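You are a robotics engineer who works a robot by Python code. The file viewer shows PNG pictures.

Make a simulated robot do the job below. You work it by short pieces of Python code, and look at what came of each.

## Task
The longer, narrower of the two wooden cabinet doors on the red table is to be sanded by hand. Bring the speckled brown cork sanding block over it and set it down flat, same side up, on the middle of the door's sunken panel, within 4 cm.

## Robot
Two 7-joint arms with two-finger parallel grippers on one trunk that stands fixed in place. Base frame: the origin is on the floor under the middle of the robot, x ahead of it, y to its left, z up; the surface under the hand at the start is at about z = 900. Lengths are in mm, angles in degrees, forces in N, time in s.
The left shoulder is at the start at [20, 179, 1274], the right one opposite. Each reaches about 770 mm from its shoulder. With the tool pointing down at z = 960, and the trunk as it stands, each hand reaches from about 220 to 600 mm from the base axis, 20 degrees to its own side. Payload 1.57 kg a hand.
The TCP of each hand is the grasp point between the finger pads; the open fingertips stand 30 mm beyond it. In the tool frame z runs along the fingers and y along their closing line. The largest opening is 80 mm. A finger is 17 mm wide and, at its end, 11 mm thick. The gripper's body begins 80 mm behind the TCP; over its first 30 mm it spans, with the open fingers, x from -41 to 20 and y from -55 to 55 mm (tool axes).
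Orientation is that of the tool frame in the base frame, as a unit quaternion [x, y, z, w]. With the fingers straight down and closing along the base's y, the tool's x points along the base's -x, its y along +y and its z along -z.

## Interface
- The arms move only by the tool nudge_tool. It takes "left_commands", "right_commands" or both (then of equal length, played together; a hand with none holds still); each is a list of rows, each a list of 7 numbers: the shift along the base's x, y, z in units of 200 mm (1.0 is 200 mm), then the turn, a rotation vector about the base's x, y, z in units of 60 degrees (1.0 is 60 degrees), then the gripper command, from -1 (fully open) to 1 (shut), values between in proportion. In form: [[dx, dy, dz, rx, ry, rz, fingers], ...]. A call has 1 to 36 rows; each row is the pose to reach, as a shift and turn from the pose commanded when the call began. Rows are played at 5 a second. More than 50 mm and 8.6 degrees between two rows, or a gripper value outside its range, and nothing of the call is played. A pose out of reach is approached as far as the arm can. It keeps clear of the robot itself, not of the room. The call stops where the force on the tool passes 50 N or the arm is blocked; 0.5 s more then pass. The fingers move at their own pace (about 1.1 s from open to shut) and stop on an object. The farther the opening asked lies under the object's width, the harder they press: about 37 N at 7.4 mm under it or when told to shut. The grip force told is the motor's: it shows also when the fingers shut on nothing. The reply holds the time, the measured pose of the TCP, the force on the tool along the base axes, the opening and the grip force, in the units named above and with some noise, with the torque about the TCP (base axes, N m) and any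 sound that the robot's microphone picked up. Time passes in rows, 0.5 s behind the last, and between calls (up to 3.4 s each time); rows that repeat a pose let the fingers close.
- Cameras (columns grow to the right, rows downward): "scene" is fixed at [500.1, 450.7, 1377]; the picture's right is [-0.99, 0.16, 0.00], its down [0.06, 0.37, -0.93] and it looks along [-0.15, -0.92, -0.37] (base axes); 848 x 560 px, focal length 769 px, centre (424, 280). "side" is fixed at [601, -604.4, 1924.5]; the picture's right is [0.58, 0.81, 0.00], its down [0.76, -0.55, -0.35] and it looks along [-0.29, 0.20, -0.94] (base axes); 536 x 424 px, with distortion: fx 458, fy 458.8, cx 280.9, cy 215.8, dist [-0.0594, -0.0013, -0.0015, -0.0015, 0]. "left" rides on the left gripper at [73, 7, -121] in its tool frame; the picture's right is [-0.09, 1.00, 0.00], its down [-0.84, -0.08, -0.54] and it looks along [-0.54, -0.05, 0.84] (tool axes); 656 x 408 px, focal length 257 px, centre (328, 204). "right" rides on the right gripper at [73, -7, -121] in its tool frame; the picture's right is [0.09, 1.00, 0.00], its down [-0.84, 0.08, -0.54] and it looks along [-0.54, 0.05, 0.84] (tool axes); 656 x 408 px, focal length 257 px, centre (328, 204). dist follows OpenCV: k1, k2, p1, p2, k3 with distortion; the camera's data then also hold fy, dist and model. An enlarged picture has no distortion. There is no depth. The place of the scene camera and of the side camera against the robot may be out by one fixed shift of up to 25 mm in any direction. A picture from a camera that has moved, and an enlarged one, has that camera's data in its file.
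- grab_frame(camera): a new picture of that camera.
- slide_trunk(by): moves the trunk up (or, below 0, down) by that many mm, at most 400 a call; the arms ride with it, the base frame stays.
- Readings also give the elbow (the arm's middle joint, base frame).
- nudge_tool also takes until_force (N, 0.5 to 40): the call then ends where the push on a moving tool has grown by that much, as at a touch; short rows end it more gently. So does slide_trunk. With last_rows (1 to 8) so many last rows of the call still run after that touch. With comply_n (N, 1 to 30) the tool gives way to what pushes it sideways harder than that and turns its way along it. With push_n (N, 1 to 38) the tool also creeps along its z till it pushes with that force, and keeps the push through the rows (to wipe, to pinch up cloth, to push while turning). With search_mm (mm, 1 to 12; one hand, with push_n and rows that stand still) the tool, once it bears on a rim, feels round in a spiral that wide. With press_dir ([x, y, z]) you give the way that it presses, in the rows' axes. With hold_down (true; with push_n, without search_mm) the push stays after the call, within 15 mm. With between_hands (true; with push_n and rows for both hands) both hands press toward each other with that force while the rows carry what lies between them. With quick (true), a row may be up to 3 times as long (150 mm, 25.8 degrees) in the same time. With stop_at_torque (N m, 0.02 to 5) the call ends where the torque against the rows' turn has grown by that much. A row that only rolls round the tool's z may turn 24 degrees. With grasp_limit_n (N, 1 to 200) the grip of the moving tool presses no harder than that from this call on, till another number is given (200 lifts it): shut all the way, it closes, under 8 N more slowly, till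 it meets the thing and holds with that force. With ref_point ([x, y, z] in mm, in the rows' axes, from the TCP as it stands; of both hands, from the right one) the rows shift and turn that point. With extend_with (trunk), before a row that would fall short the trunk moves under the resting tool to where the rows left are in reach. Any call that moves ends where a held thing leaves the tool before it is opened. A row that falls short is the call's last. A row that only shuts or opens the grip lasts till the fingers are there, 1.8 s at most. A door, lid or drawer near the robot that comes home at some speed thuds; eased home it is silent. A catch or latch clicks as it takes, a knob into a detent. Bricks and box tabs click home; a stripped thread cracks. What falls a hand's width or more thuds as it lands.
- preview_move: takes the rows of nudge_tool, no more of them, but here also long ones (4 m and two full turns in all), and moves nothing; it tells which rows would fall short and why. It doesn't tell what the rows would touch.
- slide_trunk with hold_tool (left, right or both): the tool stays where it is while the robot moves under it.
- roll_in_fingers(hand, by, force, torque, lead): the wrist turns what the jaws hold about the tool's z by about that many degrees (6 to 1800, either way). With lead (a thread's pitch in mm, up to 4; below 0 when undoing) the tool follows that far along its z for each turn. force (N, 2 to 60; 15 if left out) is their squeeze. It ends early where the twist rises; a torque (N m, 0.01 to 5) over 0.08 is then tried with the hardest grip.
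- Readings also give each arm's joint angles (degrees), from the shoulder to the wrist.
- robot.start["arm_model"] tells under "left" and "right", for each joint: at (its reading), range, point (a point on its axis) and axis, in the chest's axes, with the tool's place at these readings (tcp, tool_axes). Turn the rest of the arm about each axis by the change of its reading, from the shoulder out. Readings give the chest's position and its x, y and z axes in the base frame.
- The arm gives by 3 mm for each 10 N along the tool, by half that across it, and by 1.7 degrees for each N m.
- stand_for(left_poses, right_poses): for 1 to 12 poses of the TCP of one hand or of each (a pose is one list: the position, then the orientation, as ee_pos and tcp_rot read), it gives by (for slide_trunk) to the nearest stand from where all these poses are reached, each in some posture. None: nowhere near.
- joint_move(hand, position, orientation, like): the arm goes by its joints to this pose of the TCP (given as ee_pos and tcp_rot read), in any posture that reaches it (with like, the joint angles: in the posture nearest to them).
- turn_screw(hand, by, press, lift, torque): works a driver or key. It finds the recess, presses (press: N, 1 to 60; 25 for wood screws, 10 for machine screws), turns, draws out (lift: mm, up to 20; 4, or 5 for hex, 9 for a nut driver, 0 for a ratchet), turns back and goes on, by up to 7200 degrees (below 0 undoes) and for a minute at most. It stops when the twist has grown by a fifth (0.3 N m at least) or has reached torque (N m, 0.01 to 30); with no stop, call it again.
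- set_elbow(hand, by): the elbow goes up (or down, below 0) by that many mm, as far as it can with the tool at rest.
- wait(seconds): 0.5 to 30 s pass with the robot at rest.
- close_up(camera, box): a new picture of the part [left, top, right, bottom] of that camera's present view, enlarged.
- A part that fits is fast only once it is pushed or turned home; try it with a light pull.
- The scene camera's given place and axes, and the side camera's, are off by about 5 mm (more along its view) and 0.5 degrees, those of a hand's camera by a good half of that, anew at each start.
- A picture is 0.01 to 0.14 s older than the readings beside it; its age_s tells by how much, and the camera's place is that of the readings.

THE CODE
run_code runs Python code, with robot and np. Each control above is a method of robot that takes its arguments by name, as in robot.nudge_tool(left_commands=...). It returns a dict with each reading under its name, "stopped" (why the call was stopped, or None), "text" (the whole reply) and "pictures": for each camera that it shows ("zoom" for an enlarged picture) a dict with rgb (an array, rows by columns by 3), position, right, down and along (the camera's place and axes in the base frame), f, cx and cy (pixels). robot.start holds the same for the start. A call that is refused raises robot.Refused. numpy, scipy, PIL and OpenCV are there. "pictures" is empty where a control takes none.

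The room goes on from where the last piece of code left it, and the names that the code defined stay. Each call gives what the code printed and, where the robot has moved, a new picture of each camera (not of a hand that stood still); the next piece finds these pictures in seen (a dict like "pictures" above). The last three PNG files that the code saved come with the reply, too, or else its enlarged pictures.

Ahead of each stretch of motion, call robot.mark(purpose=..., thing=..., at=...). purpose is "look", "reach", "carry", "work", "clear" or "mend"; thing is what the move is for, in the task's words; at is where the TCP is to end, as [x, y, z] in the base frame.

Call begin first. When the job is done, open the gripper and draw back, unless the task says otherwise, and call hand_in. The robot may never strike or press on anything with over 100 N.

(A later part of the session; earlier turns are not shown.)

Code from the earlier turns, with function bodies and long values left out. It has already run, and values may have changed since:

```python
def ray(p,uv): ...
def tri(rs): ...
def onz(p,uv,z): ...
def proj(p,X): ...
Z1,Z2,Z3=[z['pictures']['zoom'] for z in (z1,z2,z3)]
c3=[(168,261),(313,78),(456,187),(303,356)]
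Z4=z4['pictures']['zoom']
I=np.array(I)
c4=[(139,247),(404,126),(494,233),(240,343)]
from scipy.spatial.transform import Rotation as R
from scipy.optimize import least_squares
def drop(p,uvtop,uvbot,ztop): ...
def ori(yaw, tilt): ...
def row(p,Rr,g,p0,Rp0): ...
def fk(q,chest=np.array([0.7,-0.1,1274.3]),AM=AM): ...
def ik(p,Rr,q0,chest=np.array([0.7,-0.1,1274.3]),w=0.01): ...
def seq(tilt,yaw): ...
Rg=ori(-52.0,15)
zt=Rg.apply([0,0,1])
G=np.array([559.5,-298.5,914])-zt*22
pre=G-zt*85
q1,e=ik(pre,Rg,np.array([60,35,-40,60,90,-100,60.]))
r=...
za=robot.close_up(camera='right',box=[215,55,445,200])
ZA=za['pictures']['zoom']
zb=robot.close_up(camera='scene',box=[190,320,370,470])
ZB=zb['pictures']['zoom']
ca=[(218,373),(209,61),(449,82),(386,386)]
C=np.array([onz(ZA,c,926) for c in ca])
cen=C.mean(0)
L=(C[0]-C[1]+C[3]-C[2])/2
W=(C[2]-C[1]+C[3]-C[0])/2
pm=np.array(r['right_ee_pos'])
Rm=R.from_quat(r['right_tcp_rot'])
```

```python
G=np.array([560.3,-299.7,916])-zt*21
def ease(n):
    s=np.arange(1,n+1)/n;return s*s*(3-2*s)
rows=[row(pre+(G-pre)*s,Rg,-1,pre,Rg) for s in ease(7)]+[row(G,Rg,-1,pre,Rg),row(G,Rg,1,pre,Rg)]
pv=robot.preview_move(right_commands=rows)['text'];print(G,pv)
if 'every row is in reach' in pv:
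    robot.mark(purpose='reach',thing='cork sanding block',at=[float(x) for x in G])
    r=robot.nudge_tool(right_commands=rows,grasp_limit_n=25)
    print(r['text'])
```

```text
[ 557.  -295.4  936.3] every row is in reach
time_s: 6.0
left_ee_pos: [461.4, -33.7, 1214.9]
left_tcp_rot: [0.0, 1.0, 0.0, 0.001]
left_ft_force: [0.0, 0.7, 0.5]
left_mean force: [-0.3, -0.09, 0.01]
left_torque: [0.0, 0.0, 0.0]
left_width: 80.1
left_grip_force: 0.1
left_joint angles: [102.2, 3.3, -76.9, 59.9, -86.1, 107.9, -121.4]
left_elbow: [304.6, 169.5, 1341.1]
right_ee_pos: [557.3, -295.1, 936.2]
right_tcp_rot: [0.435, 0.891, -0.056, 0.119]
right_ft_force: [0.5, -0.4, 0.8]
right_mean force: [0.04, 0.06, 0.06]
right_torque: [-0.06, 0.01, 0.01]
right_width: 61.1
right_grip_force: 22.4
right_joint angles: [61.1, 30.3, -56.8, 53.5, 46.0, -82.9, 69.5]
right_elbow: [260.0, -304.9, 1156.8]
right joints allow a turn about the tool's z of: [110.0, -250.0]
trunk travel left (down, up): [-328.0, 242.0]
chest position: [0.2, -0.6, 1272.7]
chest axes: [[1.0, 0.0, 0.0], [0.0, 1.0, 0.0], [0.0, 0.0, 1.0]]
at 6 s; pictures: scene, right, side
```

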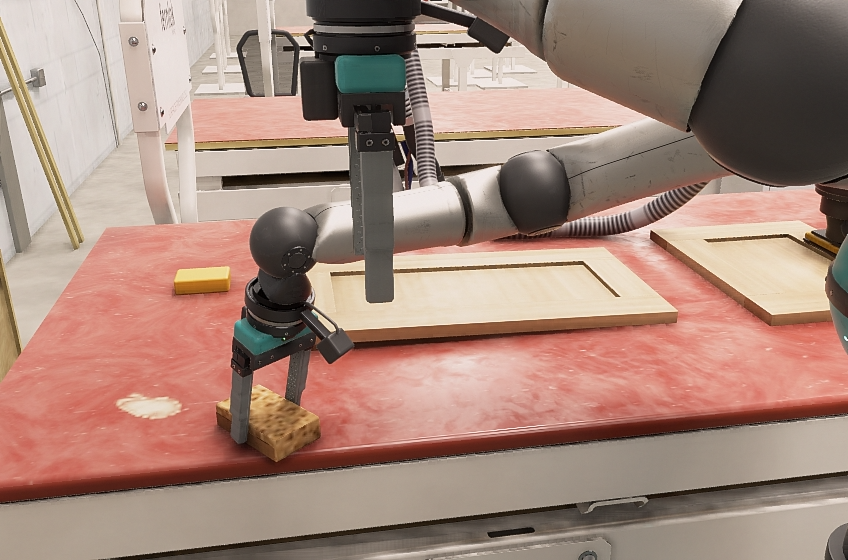

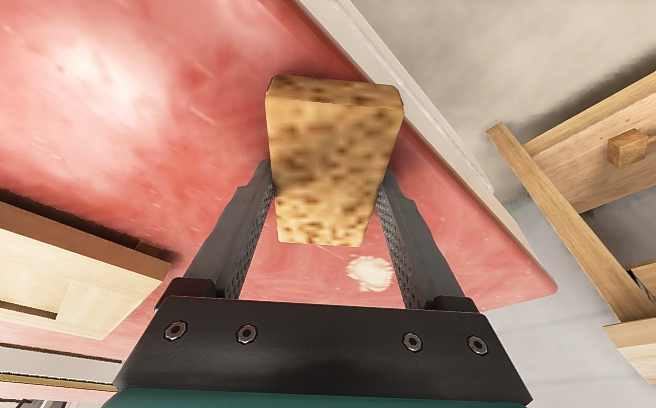

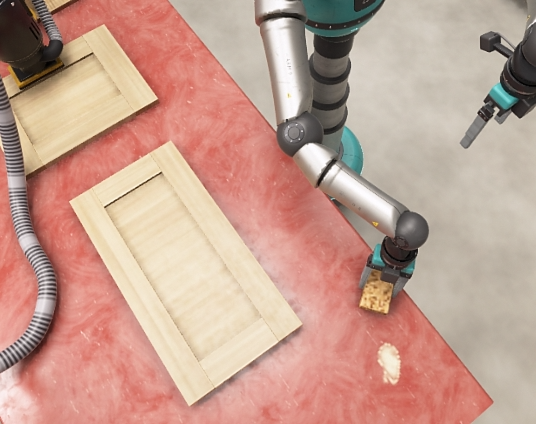

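```python
held0=seen['right']
Bb=np.array([560.3,-299.7,900]);off=Rg.inv().apply(Bb-G)
Rp=R.from_euler('y',-1.0,degrees=True)*R.from_euler('z',51.8,degrees=True)*Rg
T=np.array([253,-628,915.]);Pp=T-Rp.apply(off)
H=Pp+[0,0,16]
ctrl=[G,G+[0,0,125],H+[0,0,95],H]
def bez(c,s): return (1-s)**3*c[0]+3*s*(1-s)**2*c[1]+3*s*s*(1-s)*c[2]+s**3*c[3]
dR=(Rp*Rg.inv()).as_rotvec()
ss=np.linspace(0,1,400);pp=np.array([bez(ctrl,s) for s in ss]);al=np.r_[0,np.cumsum(np.linalg.norm(np.diff(pp,axis=0),axis=1))]
rows=[]
for u in ease(22):
    s=np.interp(u*al[-1],al,ss);p=bez(ctrl,s);Rr=R.from_rotvec(dR*s*s*(3-2*s))*Rg
    rows.append(row(p,Rr,1,G,Rg));print(p+Rr.apply(off))
a=np.array([[0]*7]+rows);print(np.linalg.norm(np.diff(a[:,:3],axis=0),axis=1).max()*200,np.linalg.norm(np.diff(a[:,3:6],axis=0),axis=1).max()*60)
pv=robot.preview_move(right_commands=rows+[row(Pp-[0,0,6],Rp,1,G,Rg),row(Pp-Rp.apply([0,0,1])*120,Rp,1,G,Rg)])['text'];print(pv)
if 'every row is in reach' in pv:
    robot.mark(purpose='carry',thing='cork sanding block',at=[float(x) for x in Pp])
    r=robot.nudge_tool(right_commands=rows)
    print(r['text'])
```

```text
[ 560.2 -299.8  903.1]
[ 559.3 -300.7  911.9]
[ 555.8 -304.6  925.1]
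[ 548.  -313.   939.9]
[ 535.9 -326.1  954. ]
[ 520.1 -343.   966.3]
[ 501.6 -362.9  976.5]
[ 481.  -385.1  984.7]
[ 458.8 -408.9  990.9]
[ 435.6 -433.7  995.2]
[ 411.9 -459.1  997.7]
[ 388.1 -484.5  998.4]
[ 364.7 -509.4  997.4]
[ 342.1 -533.5  994.6]
[ 320.9 -556.1  990.1]
[ 301.4 -576.7  983.9]
[ 284.3 -594.9  975.8]
[ 270.2 -609.7  965.9]
[ 260.1 -620.5  954.4]
[ 254.7 -626.2  942.7]
[ 253.1 -627.9  934.1]
[ 253. -628.  931.]
35.20663707136249 4.011059434011046
every row is in reach
time_s: 8.3
left_ee_pos: [461.7, -33.7, 1214.7]
left_tcp_rot: [0.0, 1.0, 0.0, 0.001]
left_ft_force: [1.1, 0.1, -0.5]
left_torque: [0.01, -0.02, -0.01]
left_width: 80.1
left_grip_force: 0.0
left_joint angles: [102.0, 3.4, -76.9, 60.1, -86.2, 107.8, -121.3]
left_elbow: [304.4, 171.3, 1341.4]
right_ee_pos: [464.7, -395.5, 1024.9]
right_tcp_rot: [0.309, 0.942, -0.042, 0.127]
right_ft_force: [-0.2, 0.5, 0.3]
right_torque: [-0.01, 0.02, 0.03]
right_width: 36.4
right_grip_force: 0.0
right_joint angles: [54.7, 61.8, -49.5, 88.2, 61.1, -88.8, 55.2]
right_elbow: [157.3, -427.8, 1200.1]
right joints allow a turn about the tool's z of: [200.0, -230.0]
trunk travel left (down, up): [-328.0, 242.0]
chest position: [0.6, 0.2, 1275.6]
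chest axes: [[1.0, 0.0, -0.0002], [0.0, 1.0, -0.0001], [0.0002, 0.0001, 1.0]]
stopped in row 9 (right hand): the held thing left the tool; the commanded pose is now the measured one
at 8 s; pictures: scene, right, side
```

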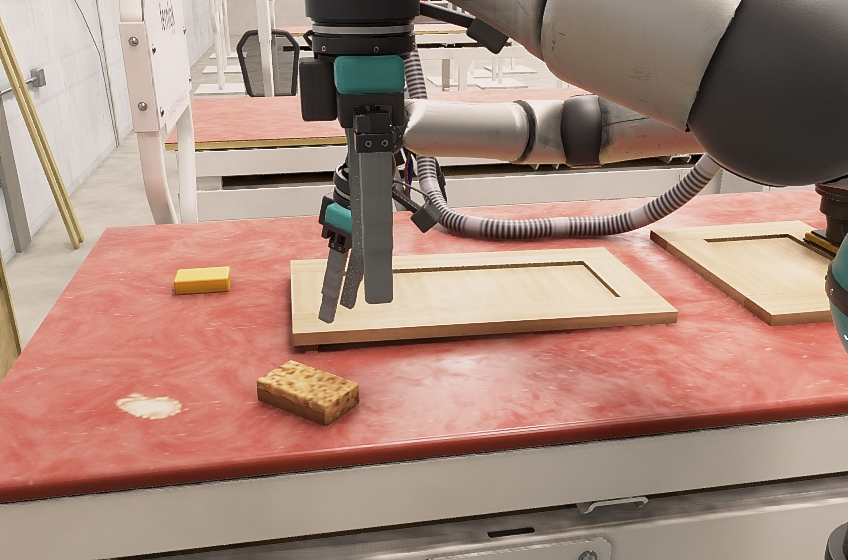

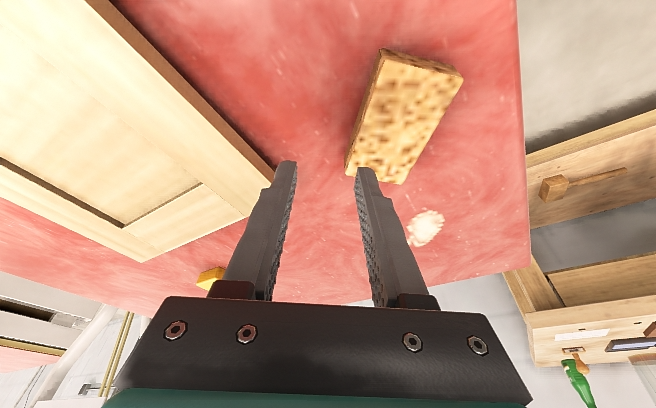

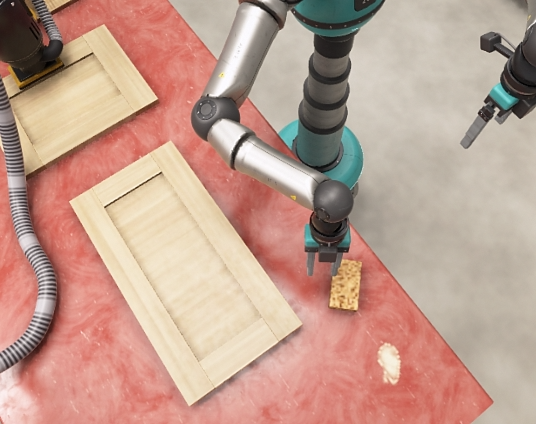

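```python
rs=r
ZA=robot.close_up(camera='right',box=[270,35,520,195])['pictures']['zoom']
ZB=robot.close_up(camera='scene',box=[230,335,390,445])['pictures']['zoom']
ZC=robot.close_up(camera='side',box=[300,245,390,325])['pictures']['zoom']
```

```text
at 9 s; pictures: 078_zoom.png, 079_zoom.png, 080_zoom.png
```

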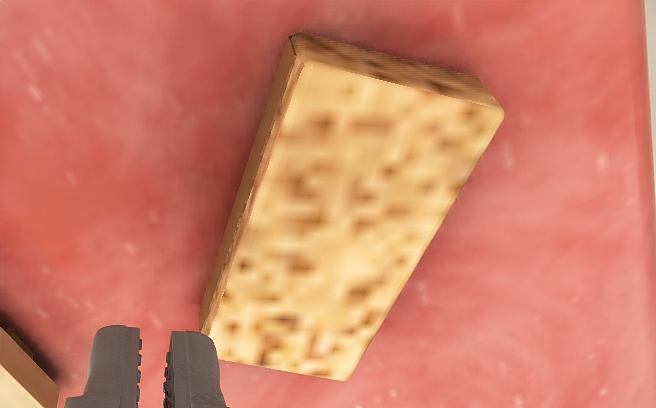

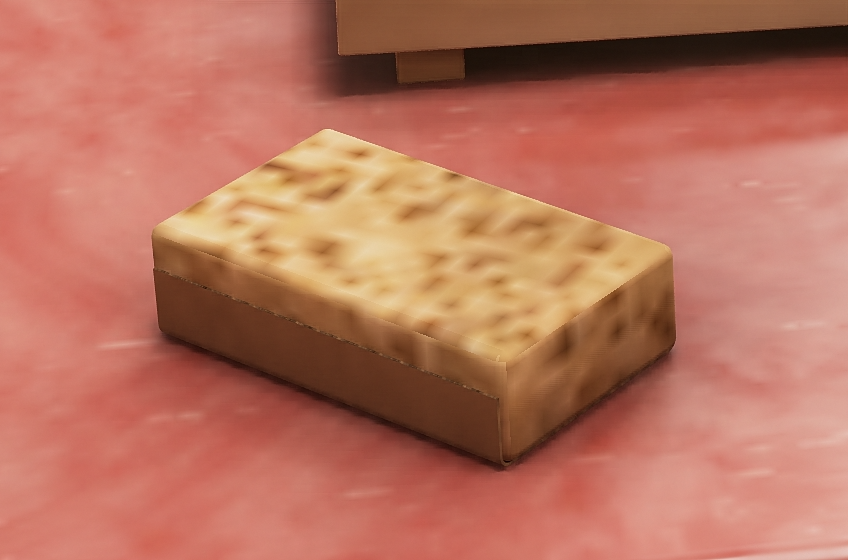

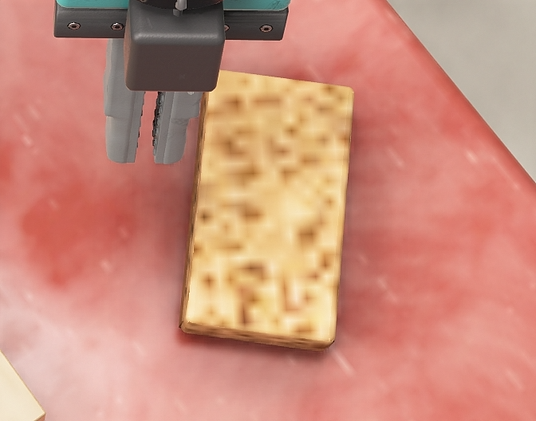

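```python
cb=[(327,127),(673,247),(506,364),(151,233)]
cc=[(185,321),(210,68),(354,87),(334,341)]
ca=[None,(303,60),(506,110),(347,381)]
F=[]
for i in range(4):
    X,e=tri([ray(ZB,cb[i]),ray(ZC,cc[i])]);F.append(X);print(X,e,onz(ZA,ca[i],926) if ca[i] else None)
F=np.array(F);L=(F[0]-F[1]+F[3]-F[2])/2;W=(F[2]-F[1]+F[3]-F[0])/2
print(F.mean(0)+[6.7,6.7,0],np.degrees(np.arctan2(L[1],L[0])),np.degrees(np.arctan2(W[1],W[0]))-90)
b,c,d=[onz(ZA,ca[i],926) for i in (1,2,3)];print((b+d)/2,np.degrees(np.arctan2(*(d-c)[1::-1])),np.degrees(np.arctan2(*(c-b)[1::-1]))-90)
# where the block sat in the first grip (top face, known size)
obj=np.array([[55,-30.8,0],[-55,-30.8,0],[-55,30.8,0],[55,30.8,0.]])
px=np.array([(277,242),(265,96),(404,108),(361,247.)])
def fit(p,px,x0):
    f=lambda x:np.concatenate([proj(p,x[:3]+R.from_euler('z',x[3],degrees=True).apply(o))-u for o,u in zip(obj,px)])
    s=least_squares(f,x0);return s.x,s.fun
print(fit(held0,px,[560,-300,926,-52]))
```

```text
[ 526.1 -423.3  926.6] [3.0, 3.0] None
[ 447.  -348.   927.4] [2.6, 2.6] [ 451.3 -343.8  926. ]
[ 488.7 -302.8  927. ] [3.6, 3.6] [ 493.2 -299.2  926. ]
[ 567.9 -378.1  925.7] [3.7, 3.7] [ 573.4 -373.8  926. ]
[ 514.1 -356.4  926.7] -43.55571920374035 -42.71118789821135
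[ 512.4 -358.8  926. ] -42.94468800428173 -43.19044295936429
(array([ 560.4, -301.9,  925.9,  -51.8]), array([ 1.3, -1.2, -1.6, -0. ,  1.3,  1.2, -0.6, -0.8]))
at 9 s; pictures: none, as the robot has not moved
```

```python
p0=np.array(rs['right_ee_pos']);R00=R.from_quat(rs['right_tcp_rot'])
Rg=ori(-43.0,10);zt=Rg.apply([0,0,1])
Bb=np.array([512.5,-358.6,900.])
G=Bb+[0,0,14.3]-zt*20
ctrl=[p0,G-zt*95,G-zt*85,G]
dR=(Rg*R00.inv()).as_rotvec()
rows=[]
for s in ease(15):
    p=bez(ctrl,s);k=min(1,s/0.7);Rr=R.from_rotvec(dR*k*(2-k))*R00
    rows.append(row(p,Rr,-1,p0,R00));print(p,Rg.inv().apply(p-G))
rows+=[row(G,Rg,-1,p0,R00),row(G,Rg,1,p0,R00),row(G,Rg,1,p0,R00)]
Rp=R.from_euler('y',-1.0,degrees=True)*R.from_euler('z',43.0,degrees=True)*Rg
off=Rg.inv().apply(Bb-G);Pp=T-Rp.apply(off)
pv=robot.preview_move(right_commands=rows+[row(G+[0,0,70],Rg,1,p0,R00),row(Pp+[0,0,50],Rp,1,p0,R00),row(Pp-[0,0,5],Rp,1,p0,R00)])['text'];print(pv)
if 'every row is in reach' in pv:
    robot.mark(purpose='mend',thing='cork sanding block',at=[float(x) for x in G])
    r=robot.nudge_tool(right_commands=rows,grasp_limit_n=200)
    print(r['text'])
```

```text
[ 466.  -393.6 1025. ] [ -9.2 -57.3 -90.8]
[ 469.3 -388.5 1025.2] [ -8.2 -51.3 -91.1]
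[ 474.1 -381.4 1025.3] [ -6.9 -42.9 -91.5]
[ 479.4 -373.5 1024.8] [ -5.4 -33.4 -91.3]
[ 484.8 -365.9 1023.4] [ -3.9 -24.2 -90.1]
[ 489.7 -359.5 1020.4] [ -2.6 -16.2 -87.3]
[ 493.9 -354.8 1015.3] [ -1.6  -9.9 -82.3]
[ 497.4 -351.9 1007.7] [ -0.9  -5.4 -74.7]
[ 500.3 -350.8  997.6] [ -0.4  -2.6 -64.5]
[ 502.8 -350.9  985.3] [ -0.2  -1.  -52. ]
[ 504.9 -352.   971.6] [ -0.1  -0.3 -38.1]
[ 506.9 -353.4  957.8] [ -0.   -0.1 -24.2]
[ 508.4 -354.8  945.7] [ -0.   -0.  -11.9]
[ 509.6 -355.9  937.2] [-0.  -0.  -3.2]
[ 510.  -356.2  934. ] [0. 0. 0.]
every row is in reach
time_s: 13.7
left_ee_pos: [461.4, -33.8, 1214.9]
left_tcp_rot: [0.0, 1.0, 0.0, 0.001]
left_ft_force: [0.4, 0.2, -0.1]
left_mean force: [-0.05, 0.13, 0.12]
left_torque: [-0.01, -0.02, 0.0]
left_width: 80.1
left_grip_force: 0.0
left_joint angles: [102.0, 3.4, -76.9, 60.1, -86.2, 107.8, -121.3]
left_elbow: [304.4, 171.3, 1341.4]
right_ee_pos: [509.8, -354.9, 933.5]
right_tcp_rot: [0.366, 0.927, -0.029, 0.083]
right_ft_force: [0.1, -0.3, 0.6]
right_mean force: [-0.08, -0.05, 0.02]
right_torque: [0.02, -0.03, 0.03]
right_width: 60.8
right_grip_force: 36.6
right_joint angles: [54.7, 43.8, -52.5, 64.3, 55.0, -82.9, 56.0]
right_elbow: [215.1, -368.4, 1158.5]
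right joints allow a turn about the tool's z of: [170.0, -230.0]
trunk travel left (down, up): [-328.0, 242.0]
chest position: [0.3, 0.1, 1275.6]
chest axes: [[1.0, 0.0, 0.0], [0.0, 1.0, 0.0], [0.0, 0.0, 1.0]]
at 14 s; pictures: scene, right, side
```

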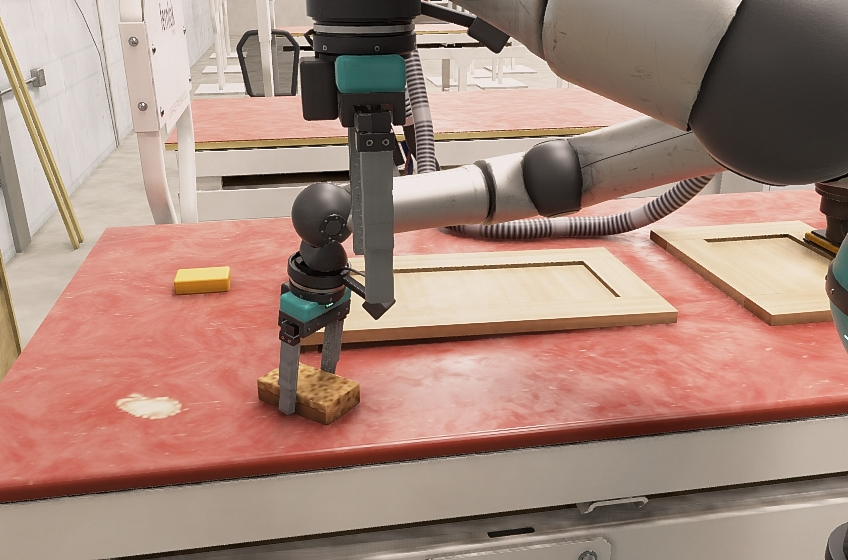

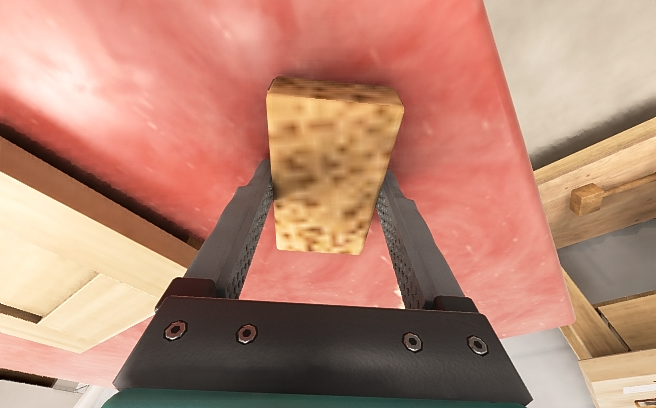

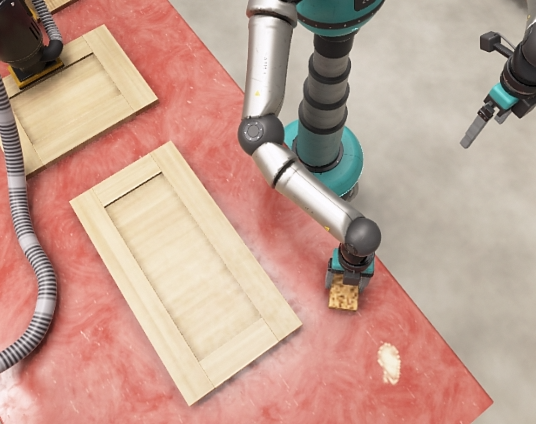

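```python
held1=seen['right']
H=Pp+[0,0,16]
ctrl=[G,G+[0,0,105],H+[0,0,65],H]
dR=(Rp*Rg.inv()).as_rotvec()
pp=np.array([bez(ctrl,s) for s in ss]);al=np.r_[0,np.cumsum(np.linalg.norm(np.diff(pp,axis=0),axis=1))]
rows=[];clear=[]
for u in ease(25):
    s=np.interp(u*al[-1],al,ss);p=bez(ctrl,s);Rd=R.from_rotvec(dR*s*s*(3-2*s));Rr=Rd*Rg
    rows.append(row(p,Rr,1,G,Rg))
    cs=p+Rr.apply(off)+(Rd*R.from_euler('z',-43,degrees=True)).apply(obj)
    if cs[:,1].min()<-480 and cs[:,1].max()>-556: clear.append(cs[:,2].min()-929)
pv=robot.preview_move(right_commands=rows)['text'];print(pv,min(clear))
if 'every row is in reach' in pv and min(clear)>20:
    robot.mark(purpose='carry',thing='cork sanding block',at=[float(x) for x in Pp])
    r=robot.nudge_tool(right_commands=rows)
    print(r['text'])
```

```text
every row is in reach 39.18435897420693
time_s: 19.1
left_ee_pos: [461.5, -33.7, 1214.9]
left_tcp_rot: [0.0, 1.0, 0.0, 0.001]
left_ft_force: [-0.5, -0.2, -0.1]
left_torque: [0.0, 0.03, 0.03]
left_width: 80.1
left_grip_force: 0.1
left_joint angles: [102.1, 3.3, -76.9, 59.9, -86.1, 107.9, -121.4]
left_elbow: [304.4, 167.4, 1343.5]
right_ee_pos: [248.0, -627.3, 965.0]
right_tcp_rot: [0.0, 0.996, 0.001, 0.095]
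right_ft_force: [-0.2, 0.1, -1.6]
right_torque: [-0.01, 0.0, -0.03]
right_width: 60.8
right_grip_force: 37.0
right_joint angles: [33.1, 97.3, -67.5, 67.3, 118.8, -53.0, -38.2]
right_elbow: [23.0, -472.4, 1288.3]
right joints allow a turn about the tool's z of: [210.0, -130.0]
trunk travel left (down, up): [-328.0, 242.0]
chest position: [0.2, -0.1, 1274.4]
chest axes: [[1.0, 0.0, 0.0], [0.0, 1.0, 0.0], [0.0, 0.0, 1.0]]
at 19 s; pictures: scene, right, side
```

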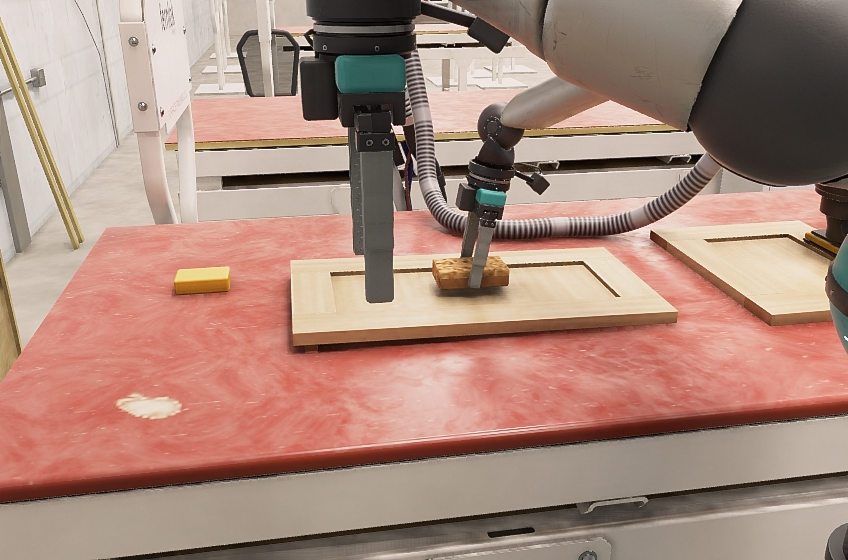

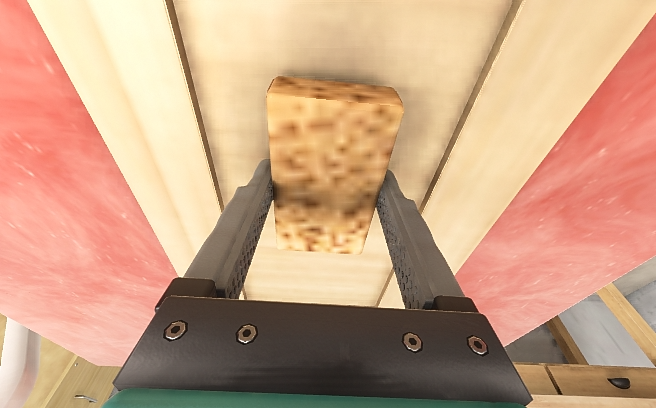

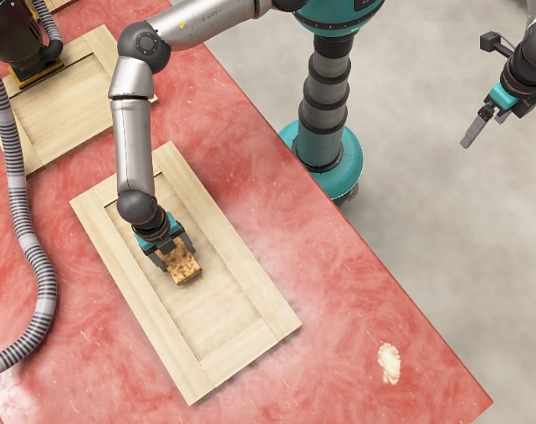

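```python
robot.mark(purpose='carry',thing='cork sanding block',at=[float(x) for x in Pp])
rows=[[0,0,-d/200,0,0,0,1] for d in (4,8,11,13,14.5,16,17.5,19,20.5,22)]
r=robot.nudge_tool(right_commands=rows,until_force=3.5)
print(r['text'])
ZB=robot.close_up(camera='scene',box=[400,220,545,315])['pictures']['zoom']
```

```text
time_s: 21.1
left_ee_pos: [461.4, -33.6, 1214.9]
left_tcp_rot: [0.0, 1.0, 0.0, 0.001]
left_ft_force: [-0.6, -0.3, -0.4]
left_torque: [0.01, -0.03, -0.01]
left_width: 80.1
left_grip_force: 0.0
left_joint angles: [102.1, 3.3, -76.9, 59.9, -86.1, 107.9, -121.4]
left_elbow: [304.4, 167.4, 1343.5]
right_ee_pos: [249.3, -626.5, 950.3]
right_tcp_rot: [0.0, 0.995, 0.002, 0.095]
right_ft_force: [-0.2, -0.4, 1.6]
right_torque: [0.04, -0.1, 0.05]
right_width: 60.8
right_grip_force: 36.8
right_joint angles: [32.6, 95.7, -68.4, 65.8, 119.5, -51.6, -39.1]
right_elbow: [27.0, -471.5, 1280.3]
right joints allow a turn about the tool's z of: [210.0, -130.0]
trunk travel left (down, up): [-327.0, 243.0]
chest position: [0.1, -0.0, 1274.4]
chest axes: [[1.0, 0.0, 0.0001], [0.0, 1.0, -0.0001], [-0.0001, 0.0001, 1.0]]
stopped in row 7 (right hand): the force on the tool changed by as much as was asked; the commanded pose now lies on the row's line, as far along as the tool got
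at 21 s; pictures: scene, right, side, 088_zoom.png
```

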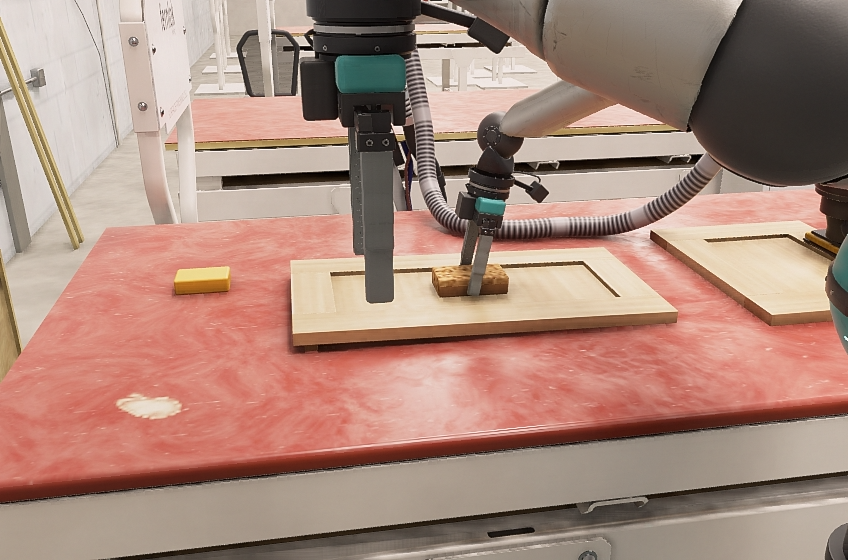

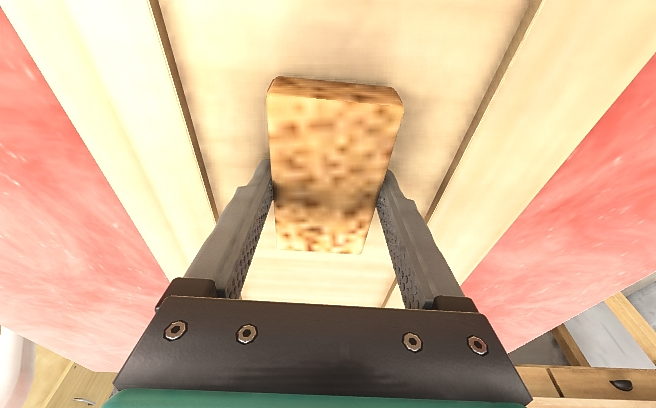

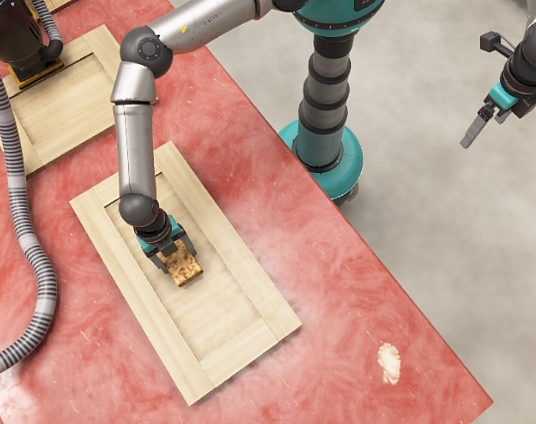

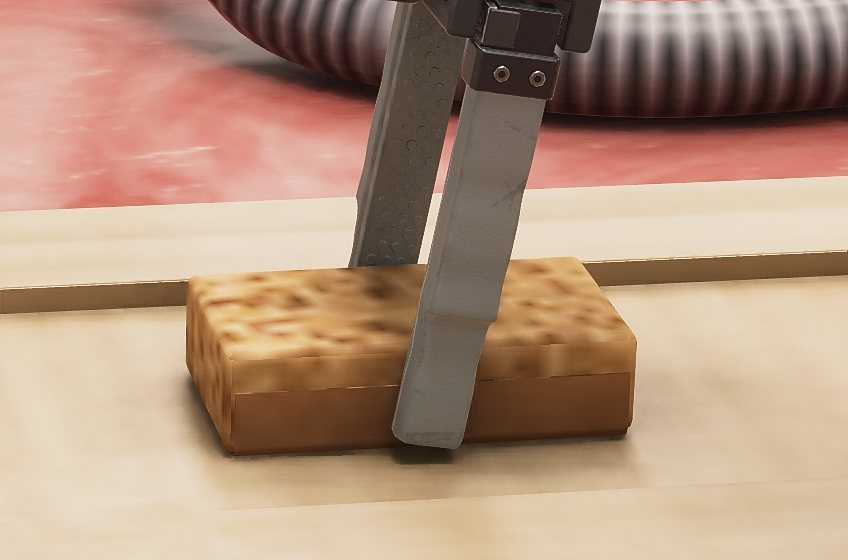

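```python
p0=np.array(r['right_ee_pos']);zt=Rp.apply([0,0,1])
E=p0+np.array([-15,50,140.])
ctrl=[p0,p0-zt*60,p0-zt*110,E]
rows=[[0,0,0,0,0,0,-1]]+[row(bez(ctrl,s),Rp,-1,p0,Rp) for s in ease(9)]
pv=robot.preview_move(right_commands=rows)['text'];print(pv)
if 'every row is in reach' in pv:
    robot.mark(purpose='clear',thing='cork sanding block',at=[float(x) for x in E])
    r=robot.nudge_tool(right_commands=rows);print(r['text'])
ZB=robot.close_up(camera='scene',box=[270,200,700,400])['pictures']['zoom']
ZC=robot.close_up(camera='side',box=[40,125,340,415])['pictures']['zoom']
```

```text
every row is in reach
time_s: 23.9
left_ee_pos: [461.4, -33.8, 1214.9]
left_tcp_rot: [0.0, 1.0, 0.0, 0.001]
left_ft_force: [-0.1, 0.0, -0.7]
left_torque: [0.0, 0.02, -0.03]
left_width: 80.1
left_grip_force: 0.0
left_joint angles: [102.1, 3.3, -76.9, 59.9, -86.1, 107.9, -121.4]
left_elbow: [305.9, 169.6, 1342.2]
right_ee_pos: [233.6, -576.8, 1090.8]
right_tcp_rot: [0.0, 0.995, 0.001, 0.095]
right_ft_force: [0.2, 0.2, -0.6]
right_torque: [0.0, 0.01, 0.01]
right_width: 79.8
right_grip_force: 0.0
right_joint angles: [35.2, 117.2, -58.5, 90.5, 118.3, -61.3, -25.9]
right_elbow: [-31.5, -450.6, 1373.3]
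right joints allow a turn about the tool's z of: [220.0, -150.0]
trunk travel left (down, up): [-327.0, 243.0]
chest position: [0.2, -0.0, 1274.4]
chest axes: [[1.0, 0.0, 0.0], [0.0, 1.0, 0.0], [0.0, 0.0, 1.0]]
at 24 s; pictures: scene, right, side, 092_zoom.png, 093_zoom.png
```

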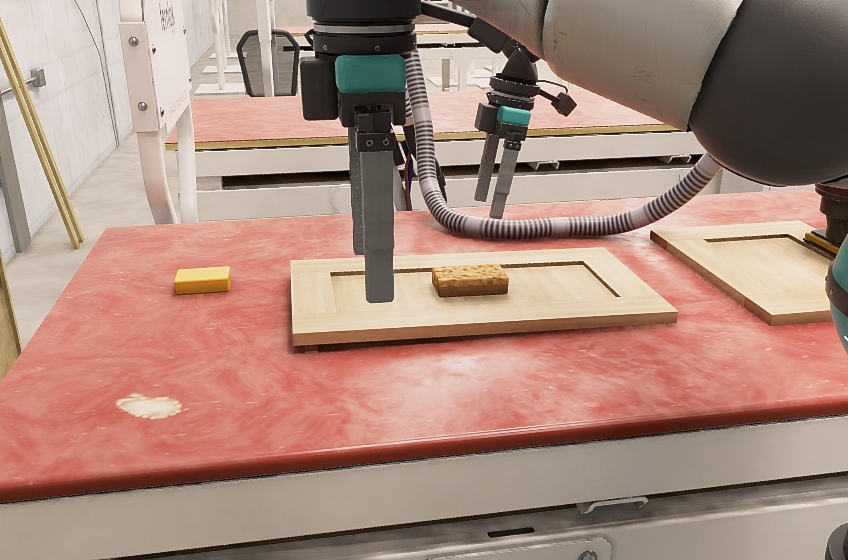

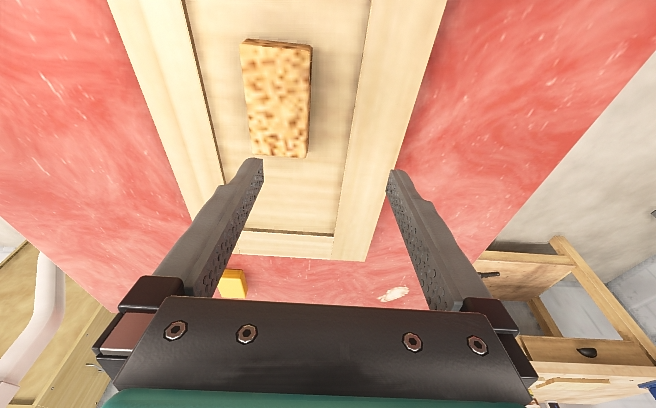

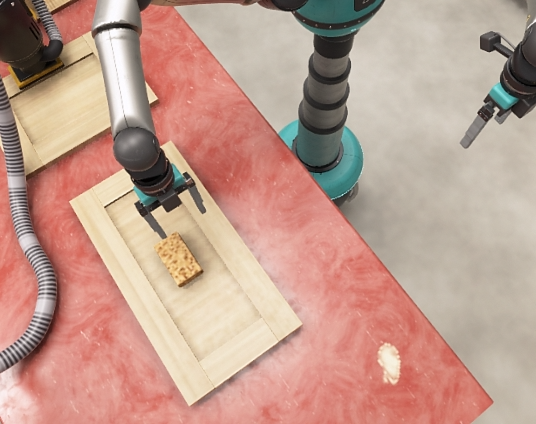

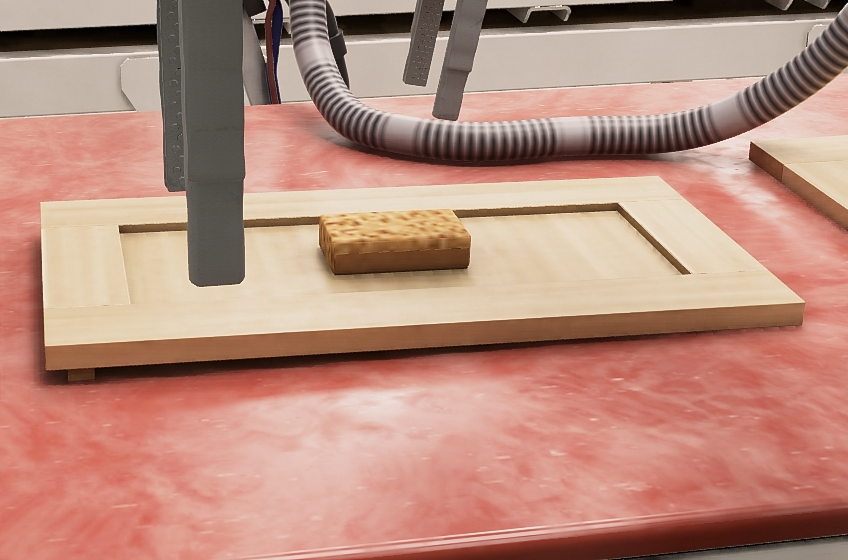

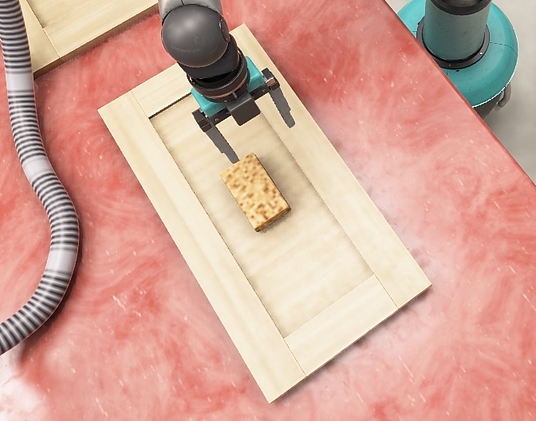

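```python
cb=[(319,215),(452,209),(471,233),(332,240)];cc=[(255,228),(220,173),(253,152),(289,205)]
F=np.array([tri([ray(ZB,a),ray(ZC,b)])[0] for a,b in zip(cb,cc)])
print(F,F.mean(0)-I.mean(0))
```

```text
[[ 302.3 -664.2  947.1]
 [ 193.8 -663.6  945.4]
 [ 194.8 -603.4  947.9]
 [ 303.  -603.   949.8]] [ 1.8  1.  21.6]
at 24 s; pictures: none, as the robot has not moved
```

Request:
hand_in()

```text
Handed in.
```

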